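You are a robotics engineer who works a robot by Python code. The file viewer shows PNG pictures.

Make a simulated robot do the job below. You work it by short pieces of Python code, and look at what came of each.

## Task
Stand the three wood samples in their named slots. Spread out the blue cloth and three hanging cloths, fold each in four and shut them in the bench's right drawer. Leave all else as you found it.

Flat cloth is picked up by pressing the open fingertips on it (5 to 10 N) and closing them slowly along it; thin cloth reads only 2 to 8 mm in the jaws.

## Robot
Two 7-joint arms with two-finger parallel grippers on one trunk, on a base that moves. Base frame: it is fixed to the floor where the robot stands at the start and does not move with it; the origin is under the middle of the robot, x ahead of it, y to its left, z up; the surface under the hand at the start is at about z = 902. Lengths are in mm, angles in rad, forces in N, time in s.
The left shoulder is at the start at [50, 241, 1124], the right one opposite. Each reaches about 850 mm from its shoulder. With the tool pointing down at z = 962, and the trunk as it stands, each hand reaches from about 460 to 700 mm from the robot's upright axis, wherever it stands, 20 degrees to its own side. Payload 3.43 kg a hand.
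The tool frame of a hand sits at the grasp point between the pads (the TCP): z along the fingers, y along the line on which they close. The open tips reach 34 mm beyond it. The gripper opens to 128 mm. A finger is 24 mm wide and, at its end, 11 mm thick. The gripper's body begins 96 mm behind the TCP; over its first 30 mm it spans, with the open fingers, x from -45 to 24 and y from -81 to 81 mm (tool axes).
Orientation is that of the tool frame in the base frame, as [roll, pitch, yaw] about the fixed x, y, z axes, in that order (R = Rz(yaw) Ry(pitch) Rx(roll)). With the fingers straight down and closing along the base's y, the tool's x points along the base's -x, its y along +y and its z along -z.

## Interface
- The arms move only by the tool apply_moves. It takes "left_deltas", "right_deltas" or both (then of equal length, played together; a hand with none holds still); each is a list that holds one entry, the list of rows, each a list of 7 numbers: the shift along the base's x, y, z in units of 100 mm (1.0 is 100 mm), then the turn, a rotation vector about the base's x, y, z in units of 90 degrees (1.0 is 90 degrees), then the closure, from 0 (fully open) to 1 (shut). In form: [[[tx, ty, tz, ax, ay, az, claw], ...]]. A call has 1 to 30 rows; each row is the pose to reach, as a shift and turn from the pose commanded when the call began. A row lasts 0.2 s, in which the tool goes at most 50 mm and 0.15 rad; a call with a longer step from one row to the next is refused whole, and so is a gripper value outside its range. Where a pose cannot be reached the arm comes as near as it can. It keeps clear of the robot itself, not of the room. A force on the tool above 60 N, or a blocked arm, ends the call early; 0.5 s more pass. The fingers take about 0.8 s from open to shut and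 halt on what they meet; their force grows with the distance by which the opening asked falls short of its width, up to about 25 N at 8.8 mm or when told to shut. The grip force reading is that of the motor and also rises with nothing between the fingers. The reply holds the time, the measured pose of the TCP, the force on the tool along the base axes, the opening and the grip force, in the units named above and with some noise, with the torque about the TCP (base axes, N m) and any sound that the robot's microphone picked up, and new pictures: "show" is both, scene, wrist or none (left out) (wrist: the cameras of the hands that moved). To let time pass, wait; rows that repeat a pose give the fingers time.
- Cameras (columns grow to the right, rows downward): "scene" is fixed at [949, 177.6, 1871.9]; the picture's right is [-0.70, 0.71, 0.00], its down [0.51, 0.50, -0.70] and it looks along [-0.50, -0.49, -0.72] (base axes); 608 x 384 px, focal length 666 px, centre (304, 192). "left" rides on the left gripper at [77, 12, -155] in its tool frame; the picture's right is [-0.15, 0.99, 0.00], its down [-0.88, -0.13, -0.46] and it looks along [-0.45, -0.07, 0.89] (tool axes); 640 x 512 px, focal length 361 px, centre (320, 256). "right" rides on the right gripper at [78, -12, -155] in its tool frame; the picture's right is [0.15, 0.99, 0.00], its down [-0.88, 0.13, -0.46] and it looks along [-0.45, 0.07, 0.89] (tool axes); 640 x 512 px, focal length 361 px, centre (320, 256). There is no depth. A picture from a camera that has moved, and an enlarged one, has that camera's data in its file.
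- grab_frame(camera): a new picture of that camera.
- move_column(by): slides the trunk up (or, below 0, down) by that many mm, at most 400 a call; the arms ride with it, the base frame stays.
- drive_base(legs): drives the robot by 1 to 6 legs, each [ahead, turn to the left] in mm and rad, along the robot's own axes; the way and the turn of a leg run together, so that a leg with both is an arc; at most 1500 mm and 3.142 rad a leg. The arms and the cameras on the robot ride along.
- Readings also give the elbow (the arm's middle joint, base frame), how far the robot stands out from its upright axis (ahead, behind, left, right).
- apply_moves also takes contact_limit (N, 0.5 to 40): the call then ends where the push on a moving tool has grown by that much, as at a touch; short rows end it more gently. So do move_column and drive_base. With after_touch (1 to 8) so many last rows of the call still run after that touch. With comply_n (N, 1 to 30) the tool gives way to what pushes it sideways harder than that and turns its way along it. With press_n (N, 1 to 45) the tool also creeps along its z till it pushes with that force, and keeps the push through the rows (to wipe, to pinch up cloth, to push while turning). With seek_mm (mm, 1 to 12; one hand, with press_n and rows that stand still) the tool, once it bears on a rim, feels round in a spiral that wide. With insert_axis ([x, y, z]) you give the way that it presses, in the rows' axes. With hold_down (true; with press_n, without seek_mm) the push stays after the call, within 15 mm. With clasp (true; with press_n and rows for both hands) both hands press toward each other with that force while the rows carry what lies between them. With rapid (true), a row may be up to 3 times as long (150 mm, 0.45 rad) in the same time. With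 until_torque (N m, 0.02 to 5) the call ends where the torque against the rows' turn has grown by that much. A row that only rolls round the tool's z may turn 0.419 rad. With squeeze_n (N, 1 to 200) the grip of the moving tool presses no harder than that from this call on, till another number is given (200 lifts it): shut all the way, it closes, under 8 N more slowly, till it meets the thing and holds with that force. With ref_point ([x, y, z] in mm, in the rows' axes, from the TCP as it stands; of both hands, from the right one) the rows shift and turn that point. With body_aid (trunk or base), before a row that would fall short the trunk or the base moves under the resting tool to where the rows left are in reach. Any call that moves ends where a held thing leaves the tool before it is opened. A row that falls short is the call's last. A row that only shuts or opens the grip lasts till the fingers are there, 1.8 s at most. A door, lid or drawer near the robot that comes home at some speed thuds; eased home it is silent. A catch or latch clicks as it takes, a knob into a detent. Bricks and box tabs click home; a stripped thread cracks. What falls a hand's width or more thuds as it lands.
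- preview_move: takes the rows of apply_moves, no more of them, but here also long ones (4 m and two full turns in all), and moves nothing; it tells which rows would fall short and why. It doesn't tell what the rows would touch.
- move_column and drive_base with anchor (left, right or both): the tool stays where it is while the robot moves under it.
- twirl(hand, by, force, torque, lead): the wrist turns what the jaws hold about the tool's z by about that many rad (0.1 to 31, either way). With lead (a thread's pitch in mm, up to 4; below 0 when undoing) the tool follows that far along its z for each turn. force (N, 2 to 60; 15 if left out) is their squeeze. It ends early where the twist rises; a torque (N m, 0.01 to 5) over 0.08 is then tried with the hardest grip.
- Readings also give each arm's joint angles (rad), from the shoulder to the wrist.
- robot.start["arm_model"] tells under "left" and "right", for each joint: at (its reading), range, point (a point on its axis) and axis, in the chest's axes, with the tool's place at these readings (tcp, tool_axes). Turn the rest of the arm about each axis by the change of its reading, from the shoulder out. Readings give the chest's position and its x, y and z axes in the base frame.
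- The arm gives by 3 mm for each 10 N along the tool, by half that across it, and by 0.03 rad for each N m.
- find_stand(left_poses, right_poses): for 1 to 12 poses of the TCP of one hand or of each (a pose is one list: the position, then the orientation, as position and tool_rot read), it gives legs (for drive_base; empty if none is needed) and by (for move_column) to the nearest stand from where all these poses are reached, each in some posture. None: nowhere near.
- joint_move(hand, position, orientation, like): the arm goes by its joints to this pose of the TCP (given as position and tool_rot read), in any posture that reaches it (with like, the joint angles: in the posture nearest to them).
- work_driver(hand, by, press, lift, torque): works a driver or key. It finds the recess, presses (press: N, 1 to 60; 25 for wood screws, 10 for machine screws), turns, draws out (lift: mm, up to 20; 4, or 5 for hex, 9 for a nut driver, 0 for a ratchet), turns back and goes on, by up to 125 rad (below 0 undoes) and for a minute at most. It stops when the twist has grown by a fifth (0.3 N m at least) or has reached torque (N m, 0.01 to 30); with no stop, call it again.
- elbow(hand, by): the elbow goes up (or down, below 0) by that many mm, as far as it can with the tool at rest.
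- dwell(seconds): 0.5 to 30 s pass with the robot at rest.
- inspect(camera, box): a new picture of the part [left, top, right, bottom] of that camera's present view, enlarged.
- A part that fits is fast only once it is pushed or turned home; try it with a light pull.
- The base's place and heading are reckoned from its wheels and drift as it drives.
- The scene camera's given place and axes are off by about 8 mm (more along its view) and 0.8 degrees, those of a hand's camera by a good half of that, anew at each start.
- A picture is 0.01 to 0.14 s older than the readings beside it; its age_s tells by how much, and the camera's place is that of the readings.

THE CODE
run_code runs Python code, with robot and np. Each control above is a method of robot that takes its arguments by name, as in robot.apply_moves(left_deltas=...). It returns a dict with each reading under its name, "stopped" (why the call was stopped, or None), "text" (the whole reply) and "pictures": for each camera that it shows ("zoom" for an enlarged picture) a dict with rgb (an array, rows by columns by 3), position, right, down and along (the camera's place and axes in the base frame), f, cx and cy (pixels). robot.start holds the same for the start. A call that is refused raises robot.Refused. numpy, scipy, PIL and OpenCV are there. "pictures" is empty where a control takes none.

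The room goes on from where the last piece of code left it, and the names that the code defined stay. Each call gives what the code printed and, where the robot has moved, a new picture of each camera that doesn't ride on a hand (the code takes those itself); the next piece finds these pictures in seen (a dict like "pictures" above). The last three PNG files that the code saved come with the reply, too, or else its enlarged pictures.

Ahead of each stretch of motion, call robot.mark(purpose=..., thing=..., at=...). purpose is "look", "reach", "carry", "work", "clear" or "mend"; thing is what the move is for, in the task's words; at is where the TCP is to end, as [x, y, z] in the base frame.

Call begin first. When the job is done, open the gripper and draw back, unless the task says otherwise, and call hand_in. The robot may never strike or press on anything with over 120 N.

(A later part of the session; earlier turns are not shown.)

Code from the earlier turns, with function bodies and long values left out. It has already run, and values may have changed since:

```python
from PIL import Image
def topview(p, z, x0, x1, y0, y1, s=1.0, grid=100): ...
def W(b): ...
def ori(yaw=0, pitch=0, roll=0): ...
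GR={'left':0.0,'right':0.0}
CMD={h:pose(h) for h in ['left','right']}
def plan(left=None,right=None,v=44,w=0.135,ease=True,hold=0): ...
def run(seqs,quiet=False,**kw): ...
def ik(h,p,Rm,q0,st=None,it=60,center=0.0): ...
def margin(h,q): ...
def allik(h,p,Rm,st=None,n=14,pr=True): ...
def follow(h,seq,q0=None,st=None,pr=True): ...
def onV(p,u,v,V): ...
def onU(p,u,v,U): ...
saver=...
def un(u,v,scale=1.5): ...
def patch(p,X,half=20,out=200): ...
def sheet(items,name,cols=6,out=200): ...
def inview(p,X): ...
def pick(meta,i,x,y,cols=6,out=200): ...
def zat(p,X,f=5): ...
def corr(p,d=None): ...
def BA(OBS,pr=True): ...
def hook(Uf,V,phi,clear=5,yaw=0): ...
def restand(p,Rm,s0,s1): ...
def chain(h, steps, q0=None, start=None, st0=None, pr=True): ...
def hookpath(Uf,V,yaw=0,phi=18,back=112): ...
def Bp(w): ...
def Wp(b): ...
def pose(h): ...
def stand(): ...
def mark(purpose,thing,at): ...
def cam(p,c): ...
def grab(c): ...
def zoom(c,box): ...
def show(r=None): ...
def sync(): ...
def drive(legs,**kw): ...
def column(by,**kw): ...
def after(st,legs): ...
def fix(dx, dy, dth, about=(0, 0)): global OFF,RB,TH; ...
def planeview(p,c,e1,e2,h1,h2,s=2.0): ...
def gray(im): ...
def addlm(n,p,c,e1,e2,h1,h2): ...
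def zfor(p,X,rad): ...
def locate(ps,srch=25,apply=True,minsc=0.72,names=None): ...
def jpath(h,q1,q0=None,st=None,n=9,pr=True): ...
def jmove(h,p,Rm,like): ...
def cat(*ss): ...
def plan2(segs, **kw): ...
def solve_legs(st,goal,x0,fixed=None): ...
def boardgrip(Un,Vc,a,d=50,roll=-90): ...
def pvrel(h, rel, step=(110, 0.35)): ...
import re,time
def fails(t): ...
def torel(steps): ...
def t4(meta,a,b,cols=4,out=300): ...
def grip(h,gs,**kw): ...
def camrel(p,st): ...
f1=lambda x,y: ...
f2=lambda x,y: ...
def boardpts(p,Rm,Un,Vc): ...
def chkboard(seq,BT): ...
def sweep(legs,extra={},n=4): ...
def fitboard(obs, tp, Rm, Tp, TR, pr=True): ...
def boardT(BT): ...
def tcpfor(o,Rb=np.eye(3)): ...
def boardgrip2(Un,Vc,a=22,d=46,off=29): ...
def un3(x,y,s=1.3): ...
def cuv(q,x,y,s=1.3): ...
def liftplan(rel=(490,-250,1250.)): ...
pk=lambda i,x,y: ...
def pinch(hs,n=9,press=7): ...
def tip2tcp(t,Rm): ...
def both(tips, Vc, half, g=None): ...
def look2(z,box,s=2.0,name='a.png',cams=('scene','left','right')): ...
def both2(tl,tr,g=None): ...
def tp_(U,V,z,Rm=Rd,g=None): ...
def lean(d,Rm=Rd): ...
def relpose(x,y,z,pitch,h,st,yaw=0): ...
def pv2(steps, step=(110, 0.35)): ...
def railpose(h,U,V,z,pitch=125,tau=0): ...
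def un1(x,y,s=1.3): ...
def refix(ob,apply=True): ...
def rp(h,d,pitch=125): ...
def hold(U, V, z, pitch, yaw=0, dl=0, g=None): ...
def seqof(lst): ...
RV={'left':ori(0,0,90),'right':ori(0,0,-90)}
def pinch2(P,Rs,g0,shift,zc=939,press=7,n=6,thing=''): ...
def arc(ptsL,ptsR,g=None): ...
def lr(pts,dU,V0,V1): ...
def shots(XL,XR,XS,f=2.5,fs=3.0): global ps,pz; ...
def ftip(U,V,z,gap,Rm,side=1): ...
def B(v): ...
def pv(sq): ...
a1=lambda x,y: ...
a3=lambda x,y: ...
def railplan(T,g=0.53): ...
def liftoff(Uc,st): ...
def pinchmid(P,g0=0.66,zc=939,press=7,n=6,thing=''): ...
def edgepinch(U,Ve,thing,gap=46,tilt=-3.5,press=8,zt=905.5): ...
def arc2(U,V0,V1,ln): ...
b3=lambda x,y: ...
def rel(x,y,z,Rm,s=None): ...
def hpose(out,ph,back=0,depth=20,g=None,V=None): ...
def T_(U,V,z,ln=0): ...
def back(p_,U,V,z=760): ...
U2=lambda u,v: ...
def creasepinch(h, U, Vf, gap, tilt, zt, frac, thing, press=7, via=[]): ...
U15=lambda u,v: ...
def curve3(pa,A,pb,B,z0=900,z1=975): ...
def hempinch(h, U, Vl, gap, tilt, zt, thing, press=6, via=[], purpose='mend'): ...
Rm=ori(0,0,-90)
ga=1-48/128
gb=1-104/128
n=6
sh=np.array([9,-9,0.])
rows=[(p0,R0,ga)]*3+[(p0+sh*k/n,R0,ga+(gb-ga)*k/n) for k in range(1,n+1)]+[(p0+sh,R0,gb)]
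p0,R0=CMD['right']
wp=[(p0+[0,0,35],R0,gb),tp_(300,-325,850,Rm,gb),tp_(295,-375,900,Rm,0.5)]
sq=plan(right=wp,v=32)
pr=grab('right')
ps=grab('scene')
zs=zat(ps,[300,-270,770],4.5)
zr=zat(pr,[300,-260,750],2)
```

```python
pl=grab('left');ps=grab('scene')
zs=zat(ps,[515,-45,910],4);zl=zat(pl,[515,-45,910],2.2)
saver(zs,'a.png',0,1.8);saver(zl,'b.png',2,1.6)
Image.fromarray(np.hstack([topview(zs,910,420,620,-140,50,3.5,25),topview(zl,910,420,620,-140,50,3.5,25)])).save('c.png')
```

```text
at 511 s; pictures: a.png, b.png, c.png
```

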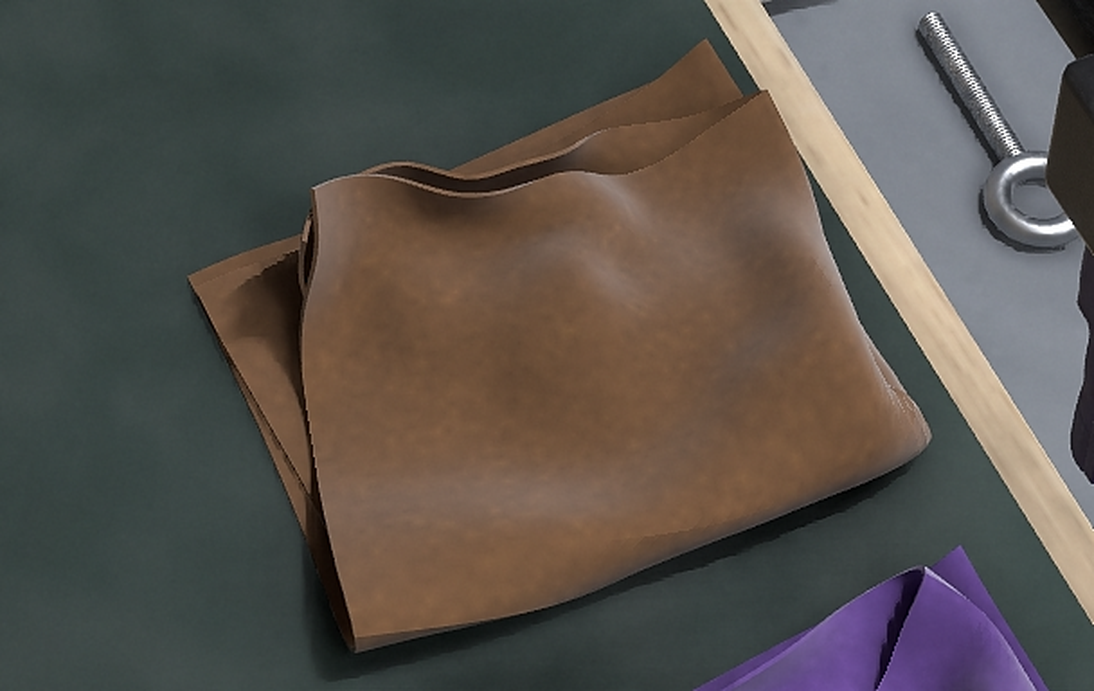

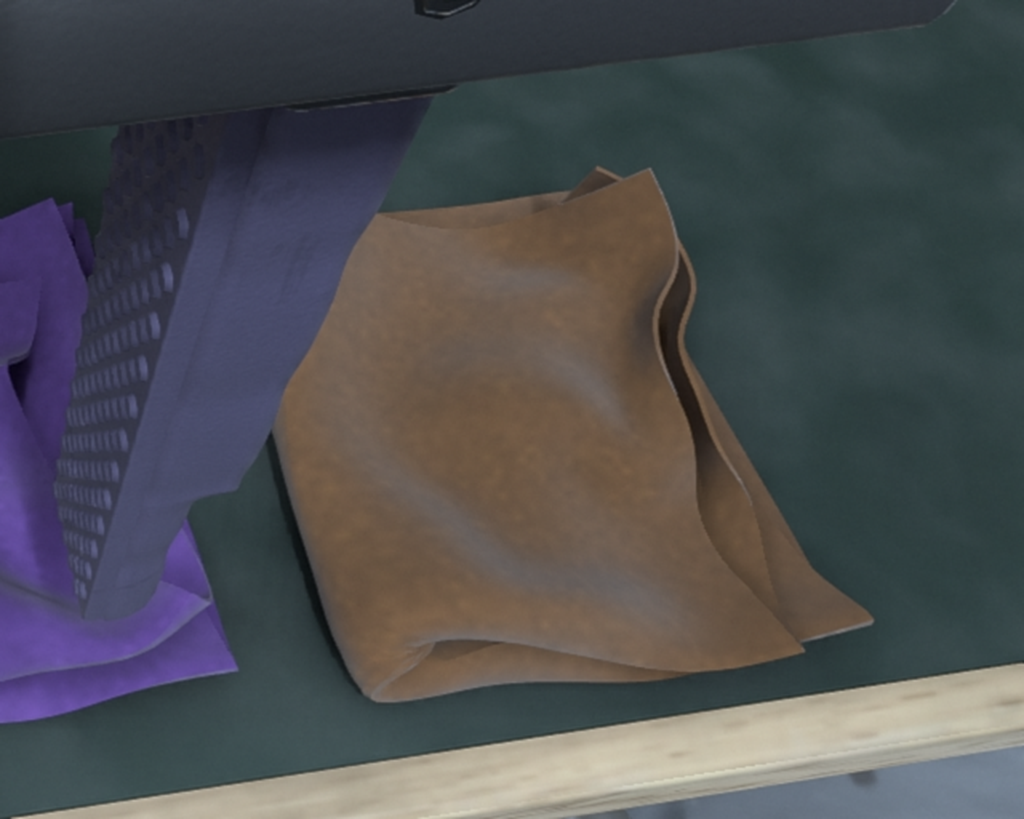

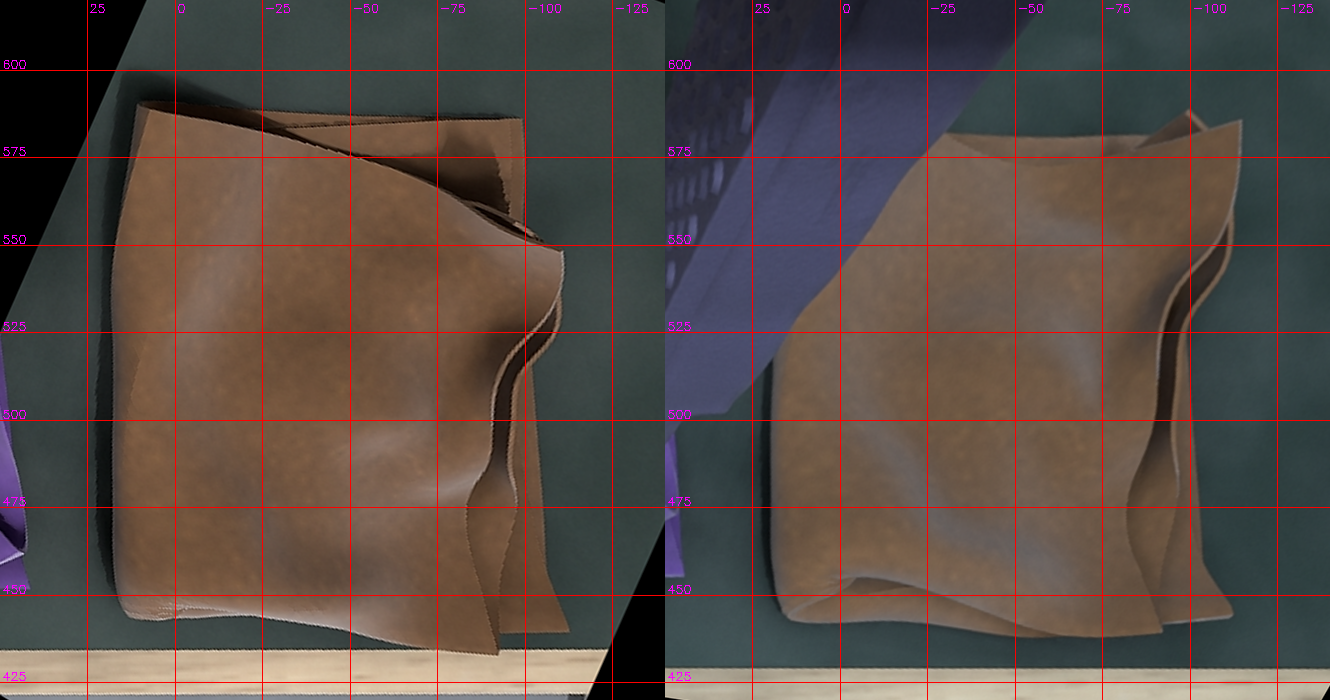

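```python
r=creasepinch('left',516,24.5,44,-4,906.5,0.88,'brown cloth',press=6,via=[tp_(490,50,1000,lean(-2),1-44/128)])
pl=grab('left');ps=grab('scene')
zs=zat(ps,[515,-35,910],3.5)
saver(zs,'a.png',0,1.8);saver(pl,'b.png',2,1.6)
```

```text
left p [516.9  -7.7 940.9] z [0.0, -0.068, -0.998] y [-0.001, 0.998, -0.068] F [-3.   1.7  5.2] w 10.9 gf 22.1 
    q [1.56, 0.39, -1.74, 1.08, 1.7, -1.36, 0.66] elb [ 273.3  176.2 1224. ]
right p [ 294.7 -375.5  932.7] z [-0.002, -0.0, -1.0] y [-1.0, -0.003, 0.002] F [ 0.7 -0.9 -1.7] w 63.6 gf 0.0 
    q [1.73, 0.92, -1.98, 2.18, 1.48, -1.28, -0.31] elb [ 189.5 -643.1 1256. ]
stand [ -68.1 -169.6    0.6 1232.3] out [630.0, 280.0, 410.0, 540.0] t 515.8
at 516 s; pictures: scene, a.png, b.png
```

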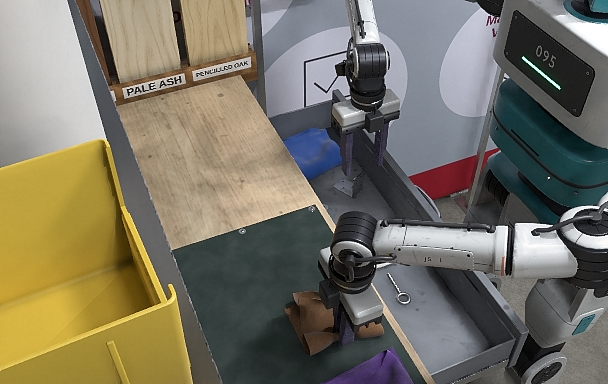

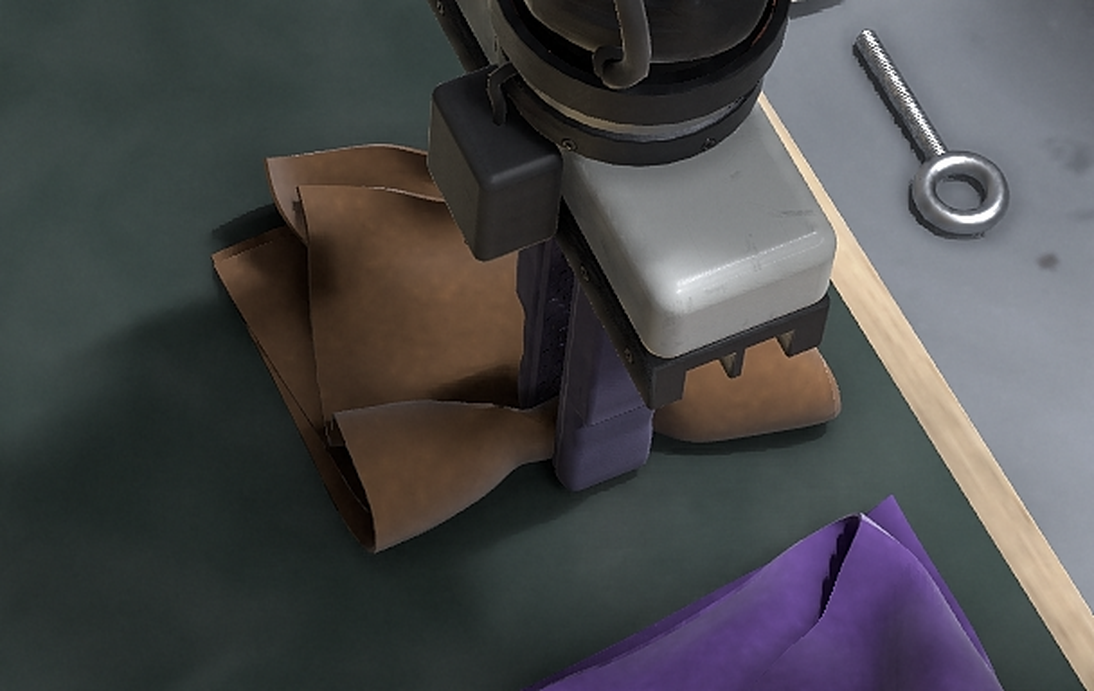

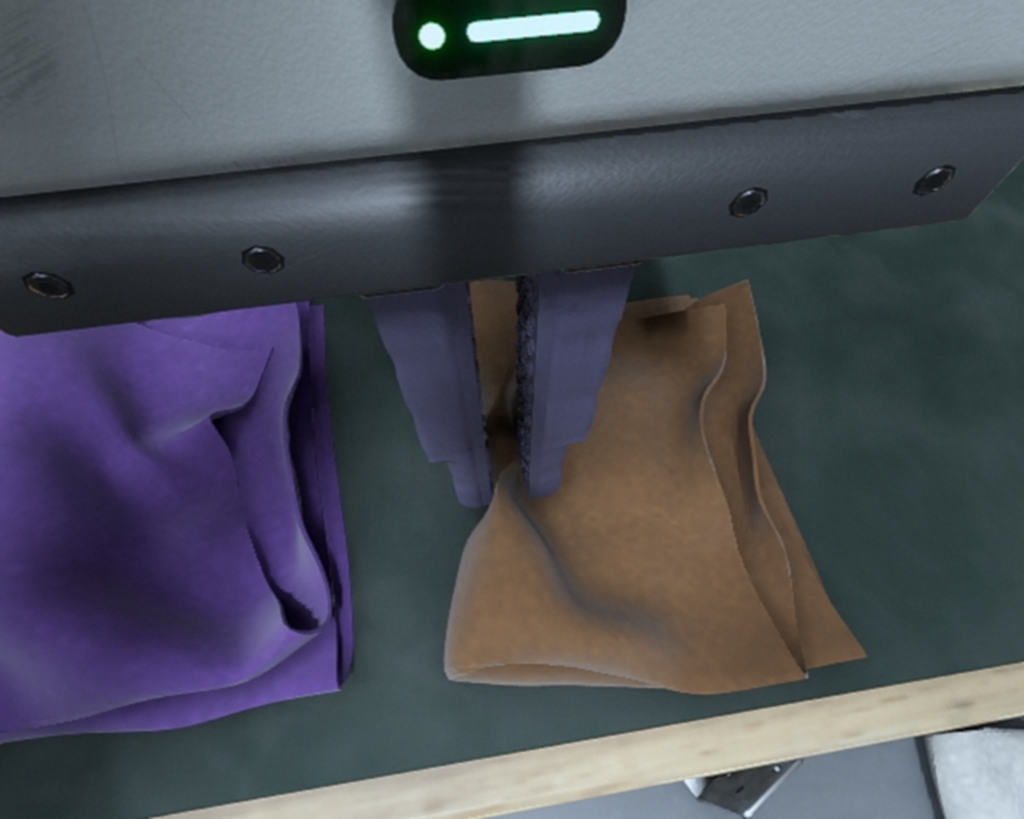

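```python
sync()
wp=[tp_(517,-18,950,lean(-6)),tp_(515,-48,1003,lean(-12)),tp_(495,-82,1042,lean(-20)),tp_(400,-135,1048,lean(-32)),tp_(320,-178,1012,lean(-43)),tp_(304,-200,945,lean(-50)),tp_(303,-208,888,lean(-52))]
sq=plan(left=wp,v=30)
print(pv(sq))
if 'every' in pv(sq)[1]:
    mark('carry','brown cloth',wp[-1][0]);r=run(sq)
    pr=grab('right');pl=grab('left');ps=grab('scene')
    zs=zat(ps,[305,-220,830],3.5);zl=zat(pl,[303,-220,840],1.5);zr=zat(pr,[303,-220,820],1.6)
    saver(zs,'a.png',0,1.8);saver(zl,'b.png',2,1.6);saver(zr,'c.png',3,1.5)
```

```text
(18, 'every row is in reach')
left p [ 302.3 -183.1  904.4] z [-0.003, -0.787, -0.617] y [-0.0, 0.617, -0.787] F [-2.8 -3.9  1.8] w 10.5 gf 21.5 
    q [1.13, 0.75, -1.66, 1.94, 1.64, -0.52, 0.9] elb [ 194.2  271.5 1127. ]
right p [ 295.1 -375.7  932.4] z [-0.002, -0.0, -1.0] y [-1.0, -0.003, 0.002] F [-0.8 -0.7 -1. ] w 63.6 gf 0.1 
    q [1.73, 0.92, -1.98, 2.18, 1.48, -1.28, -0.31] elb [ 189.5 -643.1 1256. ]
stand [ -68.1 -169.6    0.6 1232.3] out [420.0, 280.0, 500.0, 540.0] t 520.4
at 521 s; pictures: scene, a.png, b.png, c.png
```

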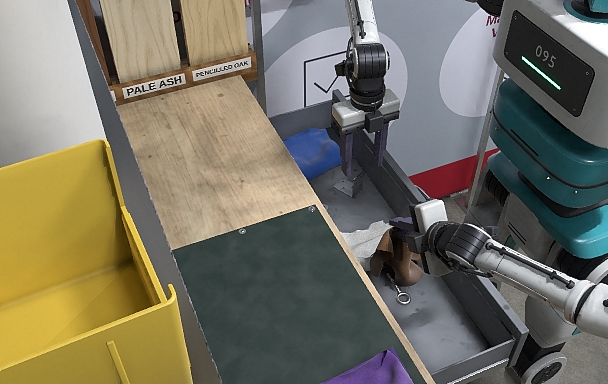

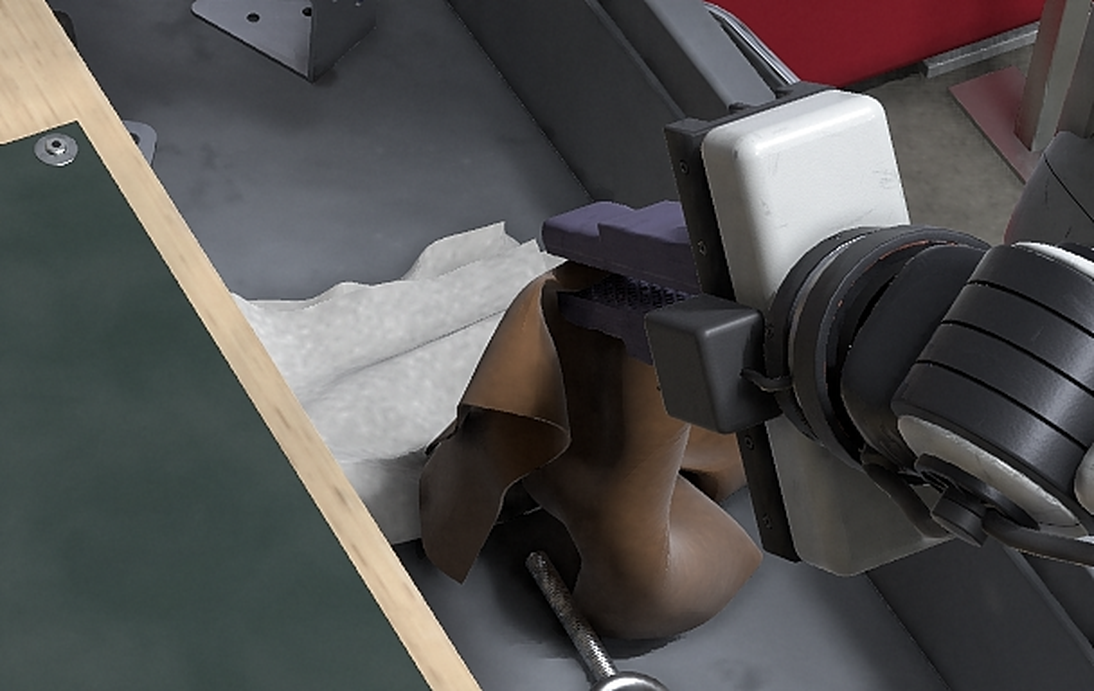

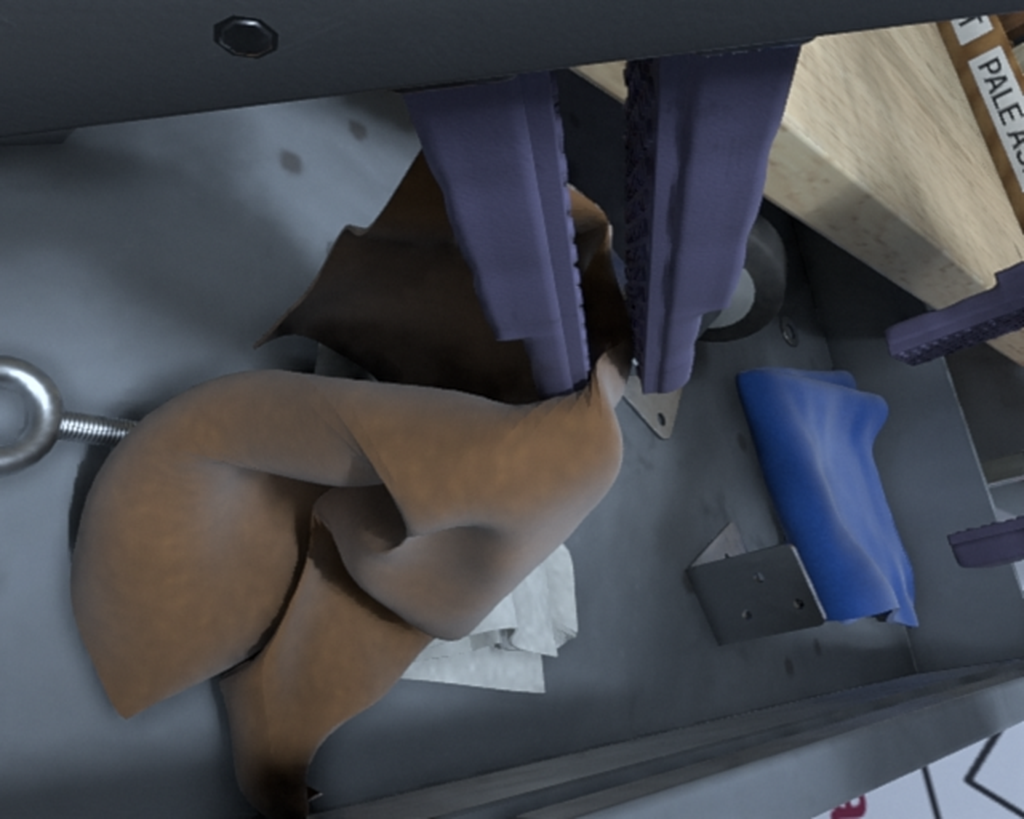

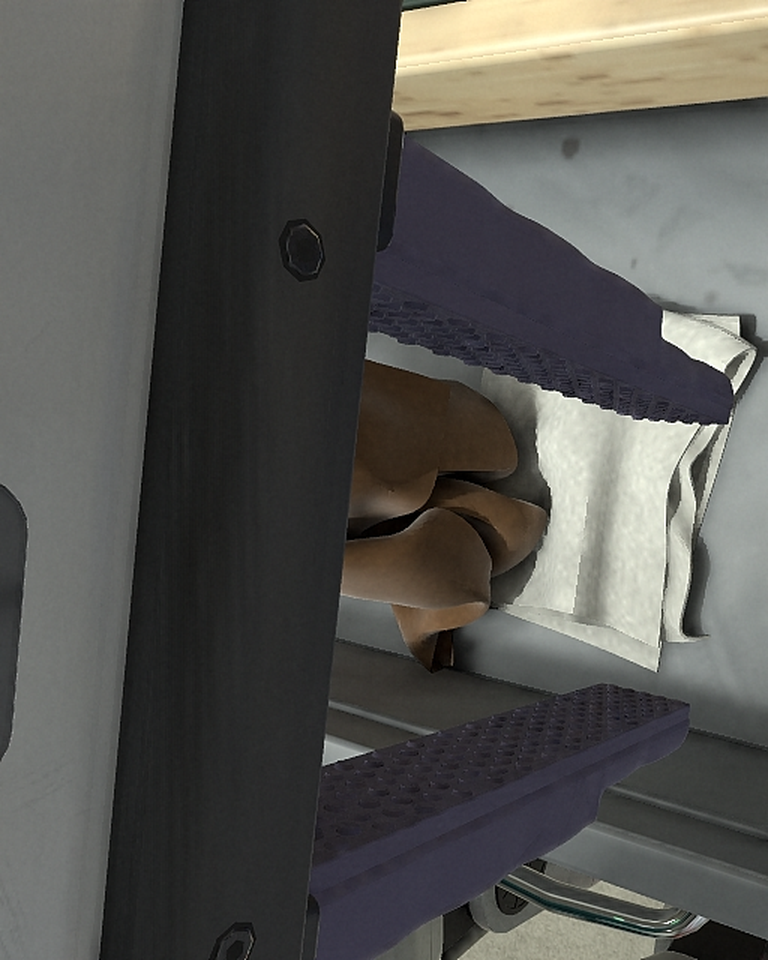

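```python
import linecache
ks=[k for k in linecache.cache if k.startswith('code')]
print(len(ks),ks[:3],ks[-3:])
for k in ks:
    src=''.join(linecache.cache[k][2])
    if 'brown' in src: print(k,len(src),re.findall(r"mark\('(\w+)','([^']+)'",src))
```

```text
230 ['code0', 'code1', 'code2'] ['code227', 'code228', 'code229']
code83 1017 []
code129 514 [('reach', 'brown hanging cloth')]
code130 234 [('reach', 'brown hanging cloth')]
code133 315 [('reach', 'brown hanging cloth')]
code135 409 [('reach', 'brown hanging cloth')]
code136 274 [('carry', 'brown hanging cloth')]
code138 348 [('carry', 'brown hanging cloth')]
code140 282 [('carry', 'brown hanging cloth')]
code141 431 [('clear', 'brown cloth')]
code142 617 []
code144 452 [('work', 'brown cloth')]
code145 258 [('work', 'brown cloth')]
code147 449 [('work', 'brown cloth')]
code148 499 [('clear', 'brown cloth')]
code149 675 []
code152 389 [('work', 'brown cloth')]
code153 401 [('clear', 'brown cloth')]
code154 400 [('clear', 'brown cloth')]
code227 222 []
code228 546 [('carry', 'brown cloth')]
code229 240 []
at 521 s; pictures: none, as the robot has not moved
```

```python
sync()
for ph,Ue in [(15,345),(25,360)]:
    wp=[tp_(303,-205,940,lean(-42)),tp_(305,-190,1030,lean(-22)),tp_(325,-170,1120,lean(-8,ori(0,ph/2,0))),tp_(Ue,-160,1175,ori(0,ph,0))]
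    sq=plan(left=wp,v=32);res=pv(sq);print(res)
    if 'every' in res[1]: break
if 'every' in res[1]:
    mark('mend','brown cloth',wp[-1][0]);r=run(sq)
    pr=grab('right');pl=grab('left');ps=grab('scene')
    zs=zat(ps,[340,-160,1030],2.2)
    saver(zs,'a.png',0,1.8);saver(pl,'b.png',2,1.6);saver(pr,'c.png',3,1.5)
```

```text
(11, 'every row is in reach')
left p [ 336.4 -159.7 1207.4] z [0.26, -0.0, -0.966] y [0.007, 1.0, 0.002] F [-3.  -2.3  1.5] w 10.5 gf 20.2 
    q [2.13, 0.26, -1.52, 1.73, 1.87, -1.65, 1.47] elb [ 237.8  136.  1395. ]
right p [ 295.1 -375.7  932.4] z [-0.004, -0.0, -1.0] y [-1.0, -0.003, 0.004] F [-0.9  0.5 -1.3] w 63.6 gf 0.1 
    q [1.73, 0.92, -1.98, 2.18, 1.48, -1.28, -0.31] elb [ 189.5 -643.1 1256. ]
stand [ -68.1 -169.6    0.6 1232.3] out [420.0, 280.0, 350.0, 540.0] t 523.6
at 524 s; pictures: scene, a.png, b.png, c.png
```

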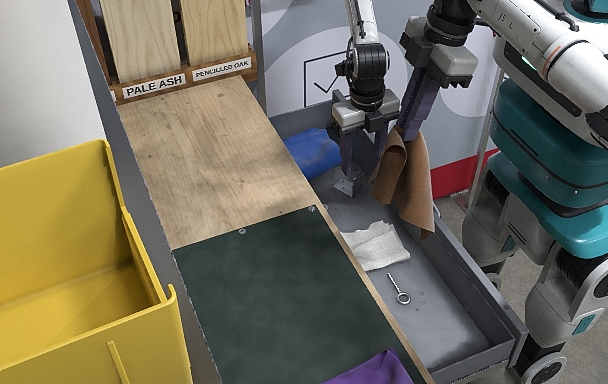

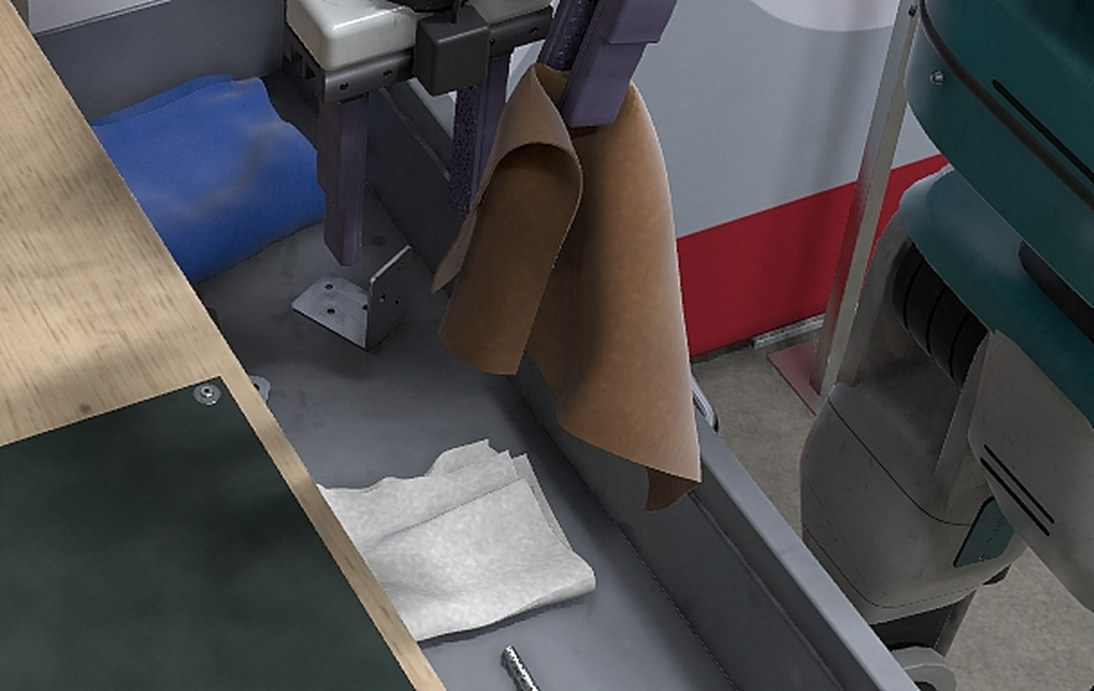

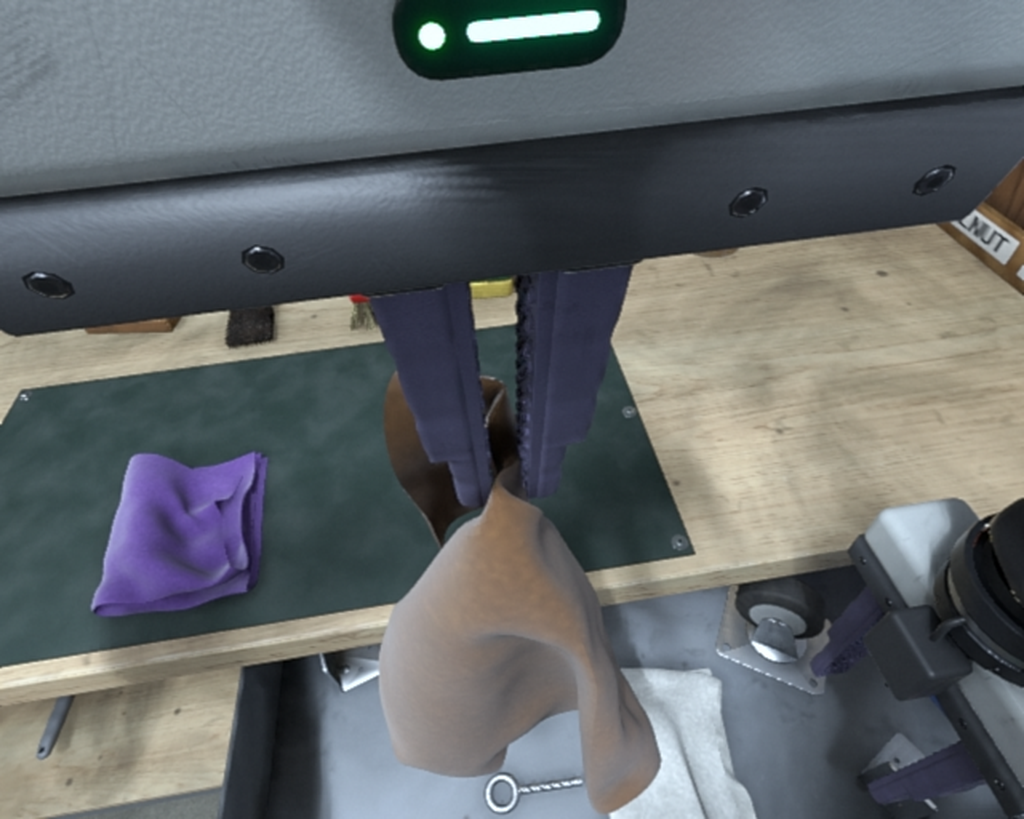

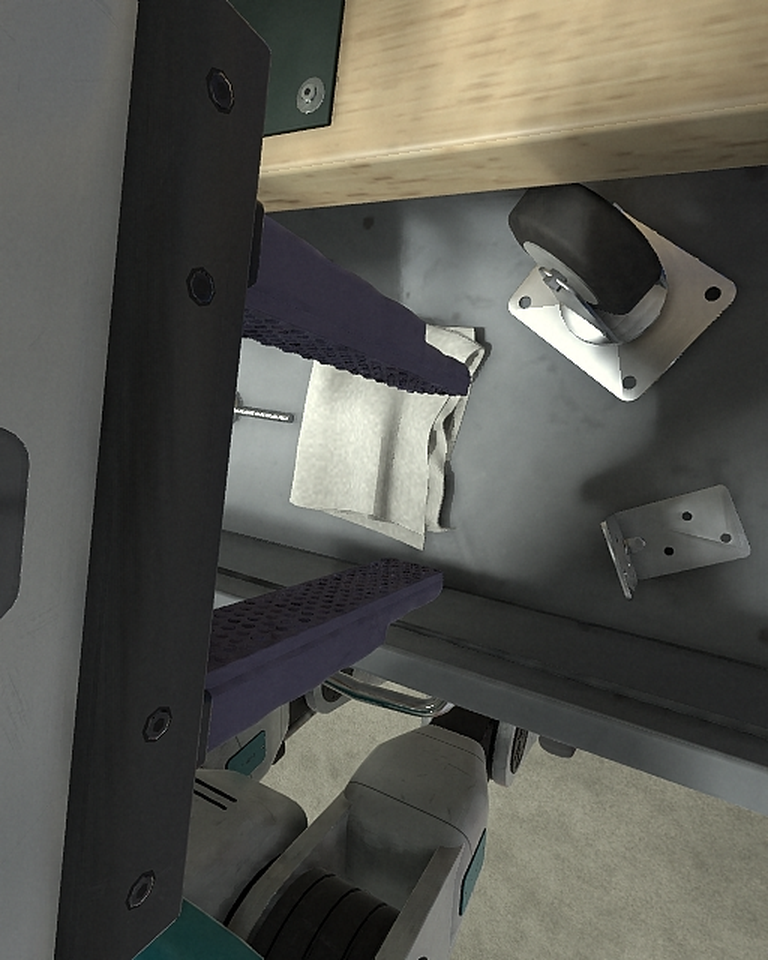

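```python
sync()
RL=lambda l,ph,ro=90:lean(l,ori(0,ph,ro))
wp=[tp_(440,-225,1185,RL(-12,18,45)),tp_(510,-300,1180,RL(-25,20,90)),tp_(520,-292,1152,RL(-27,18)),tp_(520,-250,1110,RL(-30,14)),tp_(522,-185,1048,RL(-35,8)),tp_(528,-120,992,RL(-40,4)),tp_(548,-78,952,RL(-42,2))]
sq=plan(left=wp,v=30,w=0.135);res=pv(sq);print(res)
if 'every' in res[1]:
    mark('mend','brown cloth',wp[-1][0]);r=run(sq)
    pl=grab('left');ps=grab('scene')
    zs=zat(ps,[520,-170,930],2.5)
    saver(zs,'a.png',0,1.8);saver(pl,'b.png',1,1.6)
```

```text
(24, 'every row is in reach')
left p [546.8 -54.7 977.3] z [0.03, -0.669, -0.743] y [1.0, 0.019, 0.023] F [-1.  -2.  -0.7] w 8.8 gf 16.9 
    q [1.3, 0.47, -1.25, 0.91, 1.95, -1.28, -1.28] elb [ 254.2  199.7 1160. ]
right p [ 295.2 -375.6  932.4] z [-0.002, -0.0, -1.0] y [-1.0, -0.003, 0.002] F [-1.   0.  -1.6] w 63.6 gf 0.1 
    q [1.73, 0.92, -1.98, 2.18, 1.49, -1.28, -0.31] elb [ 189.5 -643.1 1255. ]
stand [ -68.1 -169.6    0.6 1231.3] out [680.0, 280.0, 430.0, 540.0] t 532.3
at 532 s; pictures: scene, a.png, b.png
```

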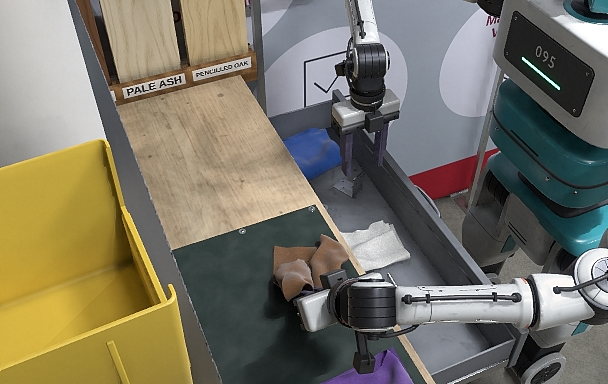

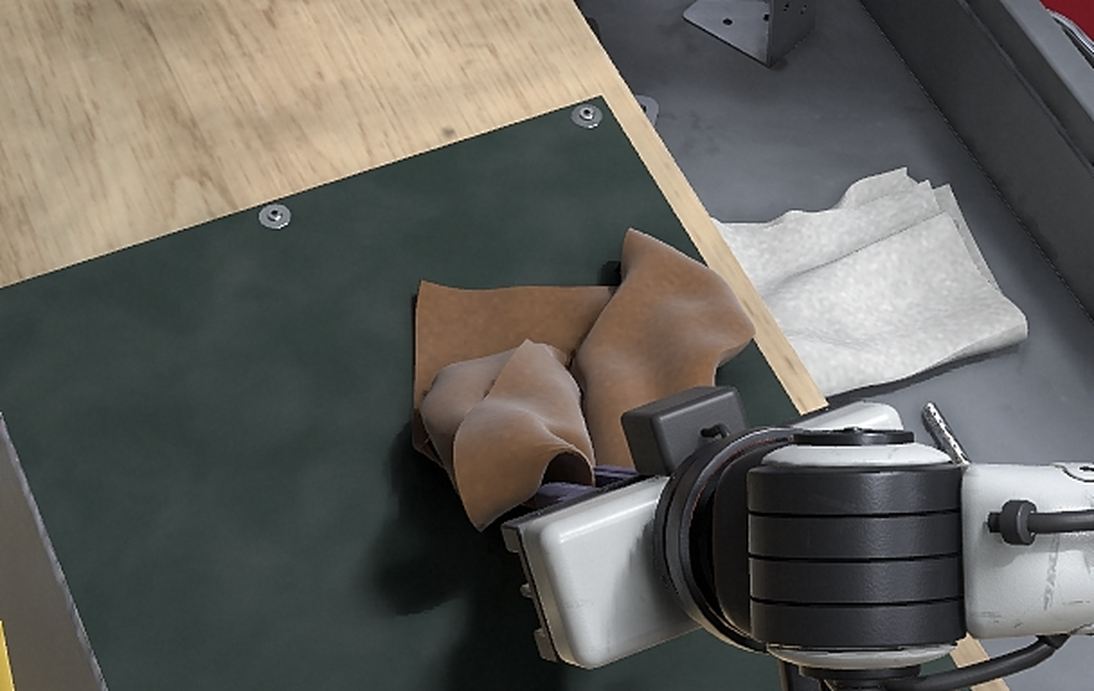

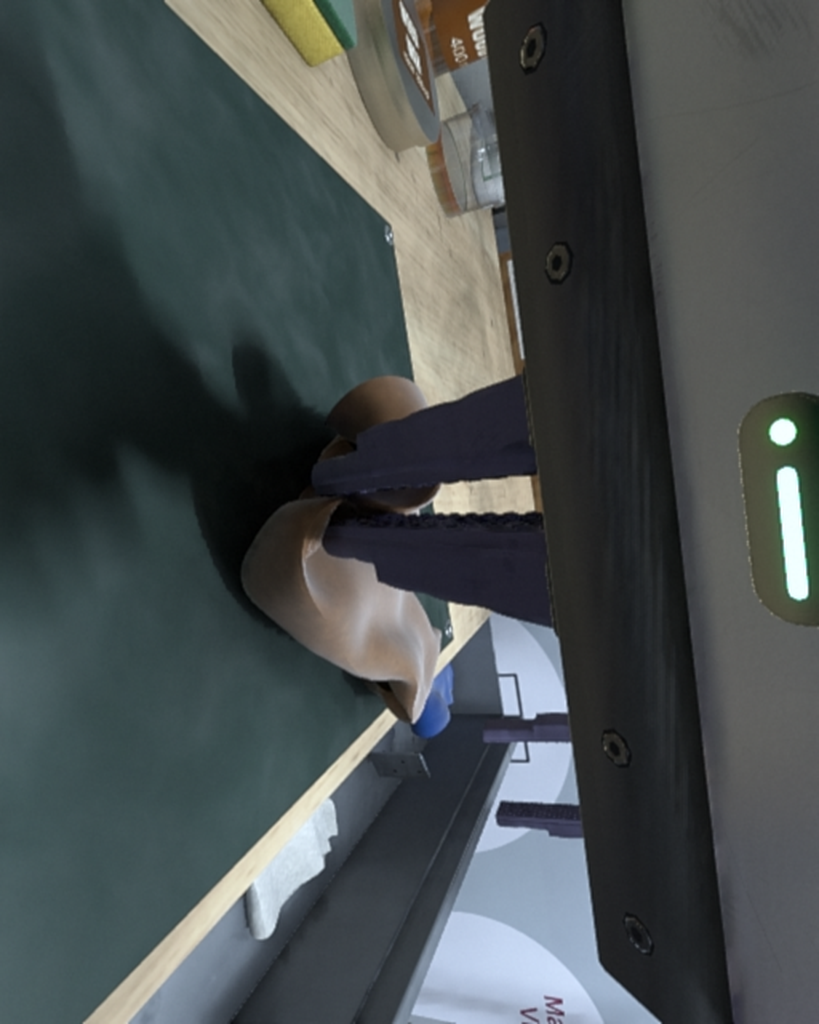

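```python
zs=zat(ps,[520,-190,925],5)
saver(zs,'a.png',0,1.9)
Image.fromarray(topview(zs,908,410,640,-300,-60,4,25)).save('b.png')
```

```text
at 532 s; pictures: a.png, b.png
```

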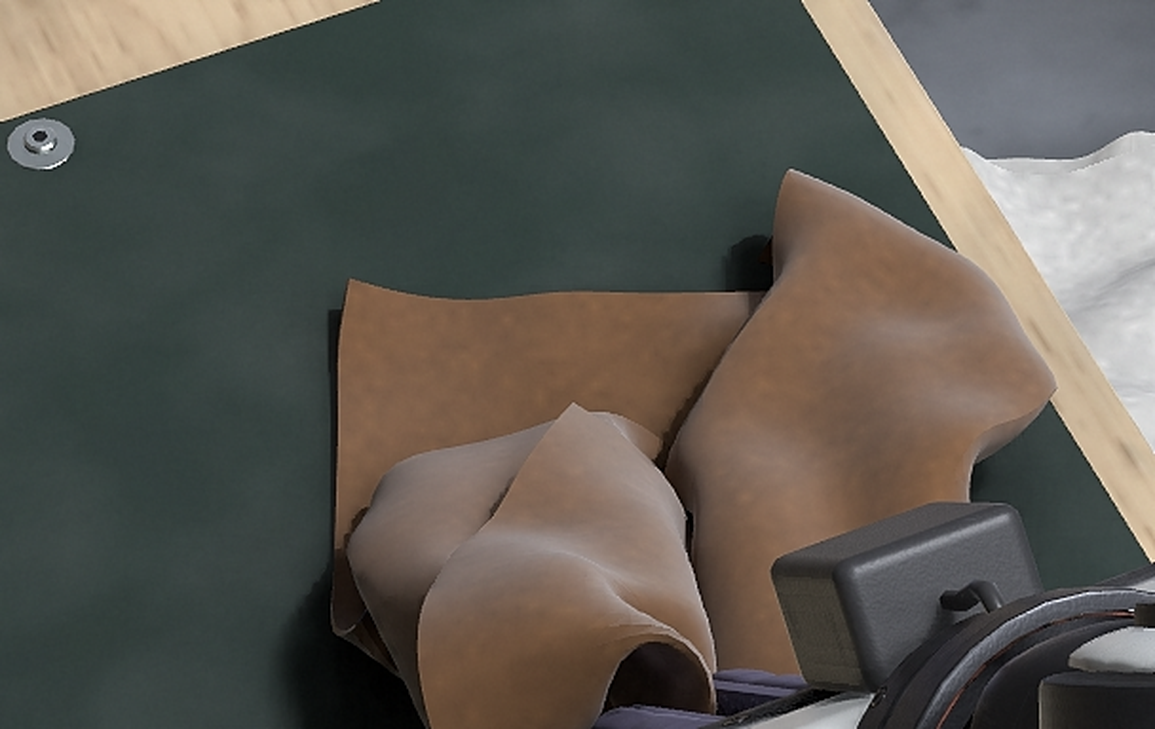

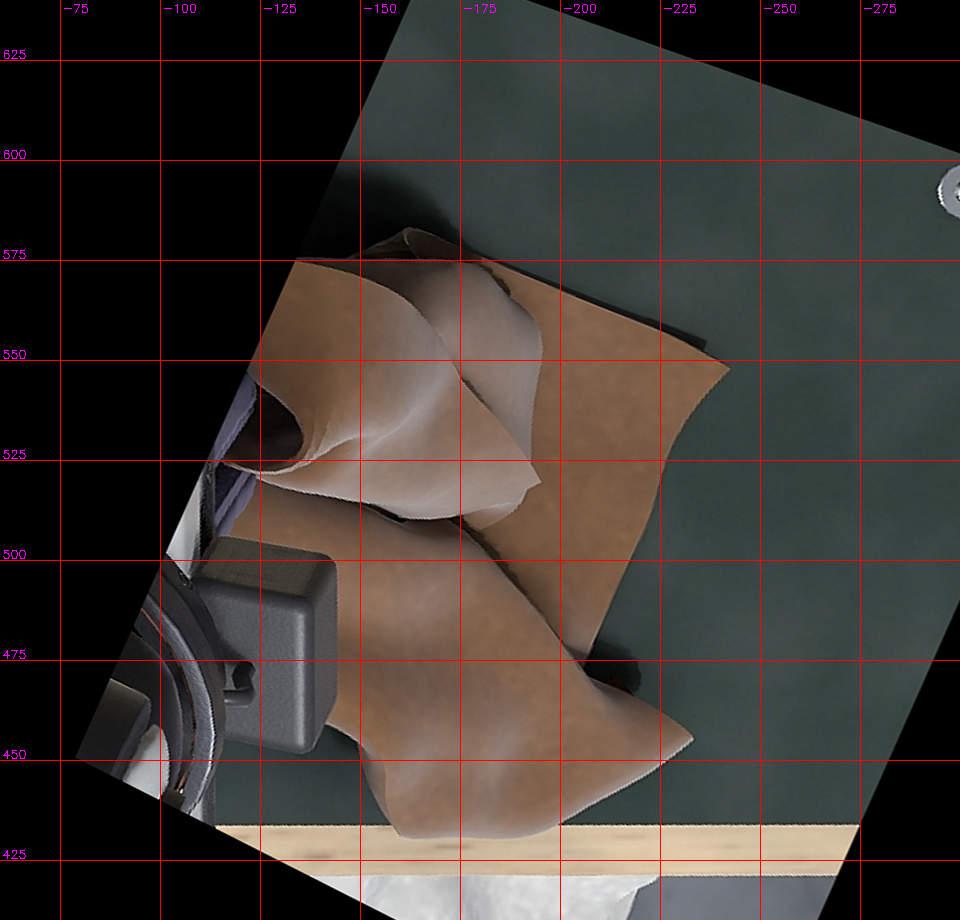

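```python
sync()
g1=1-44/128
s1=plan(left=[tp_(549,-66,930,RL(-42,2))],v=20)
keep=dict(CMD),dict(GR)
CMD['left']=s1['left'][-1][:2]
p0,R0=CMD['left']
s1['left']+=[(p0,R0,g1)]*2;GR['left']=g1
s1['right']=[(*CMD['right'],GR['right'])]*len(s1['left'])
s2=plan(left=[(p0-45*R0[:,2],R0,g1),tp_(520,-10,1020,RL(-18,6),g1),tp_(500,-20,1060,RL(-5,8),g1)],
        right=[tp_(310,-372,960,RV['right'],0.6),tp_(420,-340,1010,ori(0,5,-90),0.66),tp_(500,-290,1010,ori(0,5,-90),0.66)],v=36)
CMD.update(keep[0]);GR.update(keep[1])
sq=cat(s1,s2);res=pv(sq);print(res)
if 'every' in res[1]:
    mark('mend','brown cloth',s2['right'][-1][0]);r=run(sq)
    pl=grab('left');pr=grab('right');ps=grab('scene')
    zs=zat(ps,[520,-160,920],3.6);zl=zat(pl,[520,-150,920],2.0);zr=zat(pr,[520,-160,920],1.7)
    saver(zs,'a.png',0,1.8);saver(zl,'b.png',1,1.6);saver(zr,'c.png',3,1.6)
```

```text
(14, 'every row is in reach')
left p [ 496.2  -16.6 1093.4] z [0.143, -0.085, -0.986] y [0.99, 0.015, 0.143] F [-0.2 -3.6  0.2] w 43.9 gf 0.1 
    q [1.71, 0.52, -1.49, 1.38, 1.61, -1.58, -0.71] elb [ 254.   213.6 1273. ]
right p [ 496.7 -289.4 1044.3] z [0.083, -0.002, -0.997] y [-0.997, 0.002, -0.083] F [ 0.9 -2.2 -0.7] w 45.6 gf 0.1 
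    q [1.8, 0.4, -1.79, 1.31, 1.74, -1.45, -0.67] elb [ 272.7 -509.5 1295. ]
stand [ -68.1 -169.6    0.6 1232.3] out [620.0, 280.0, 440.0, 410.0] t 536.1
at 536 s; pictures: scene, a.png, b.png, c.png
```

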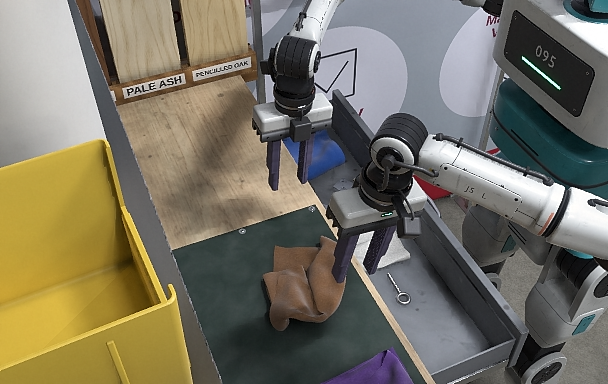

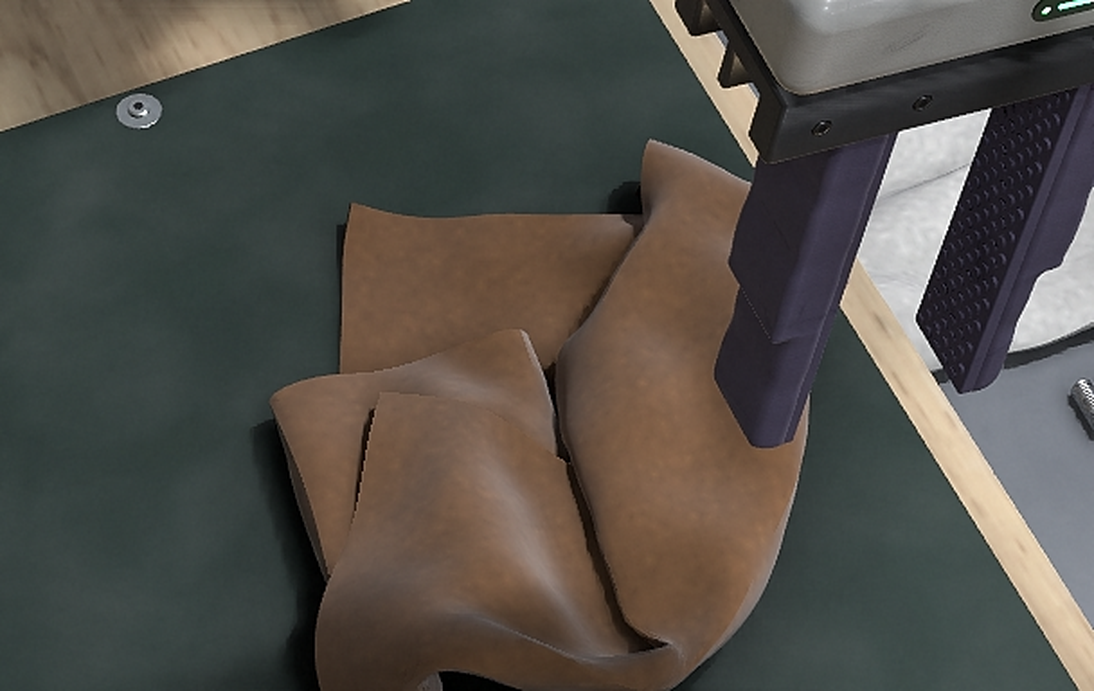

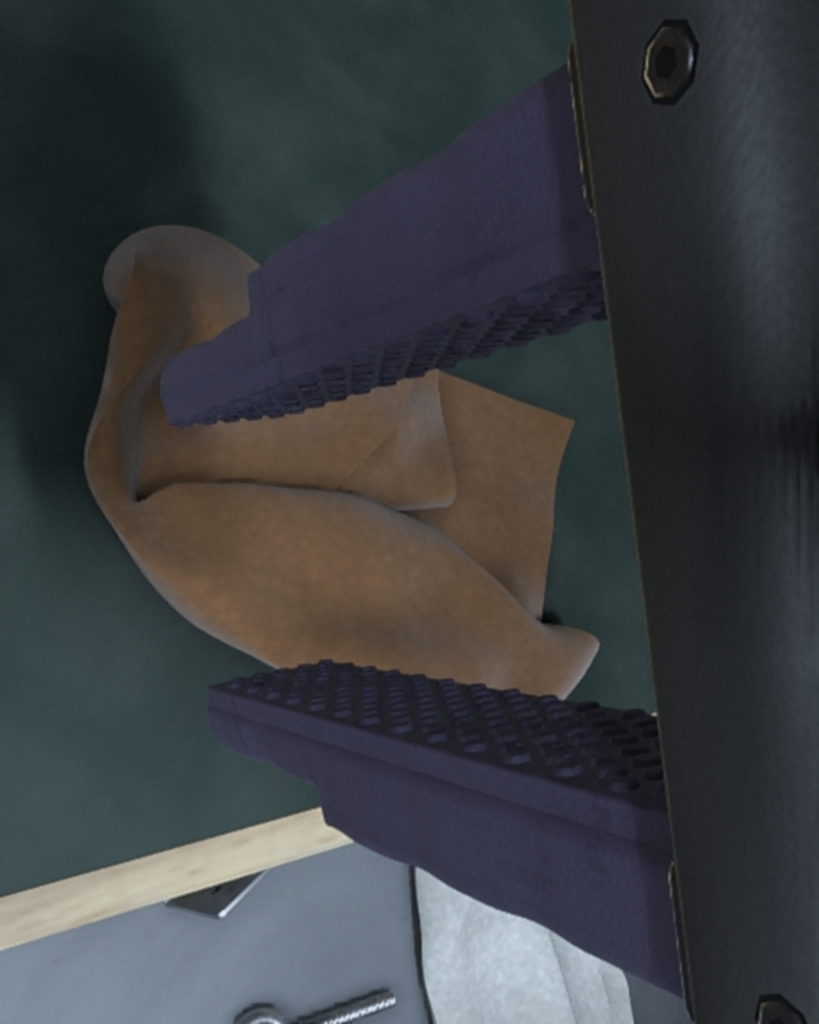

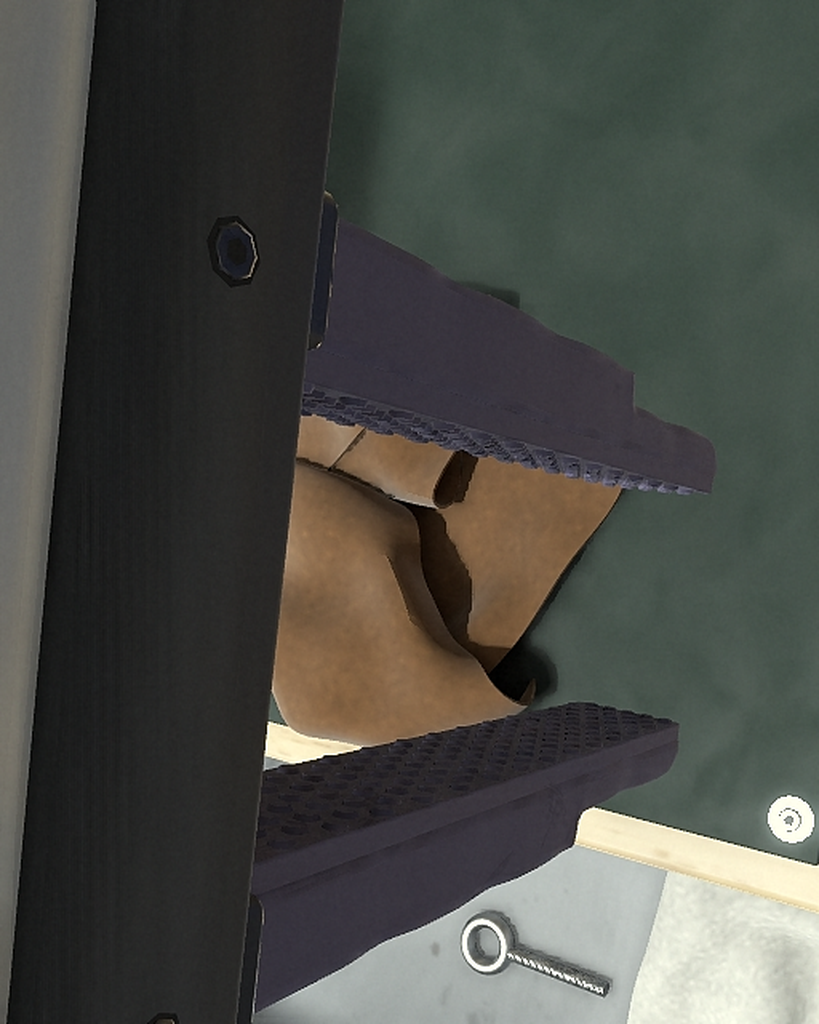

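```python
zs=zat(ps,[540,-140,920],4.2);zl=zat(pl,[545,-140,920],3.6)
saver(zs,'a.png',0,1.9);saver(zl,'b.png',1,1.7)
Image.fromarray(np.hstack([topview(zs,912,420,640,-270,-30,3,25),topview(zat(pl,[530,-140,920],2.2),912,420,640,-270,-30,3,25)])).save('c.png')
```

```text
at 536 s; pictures: a.png, b.png, c.png
```

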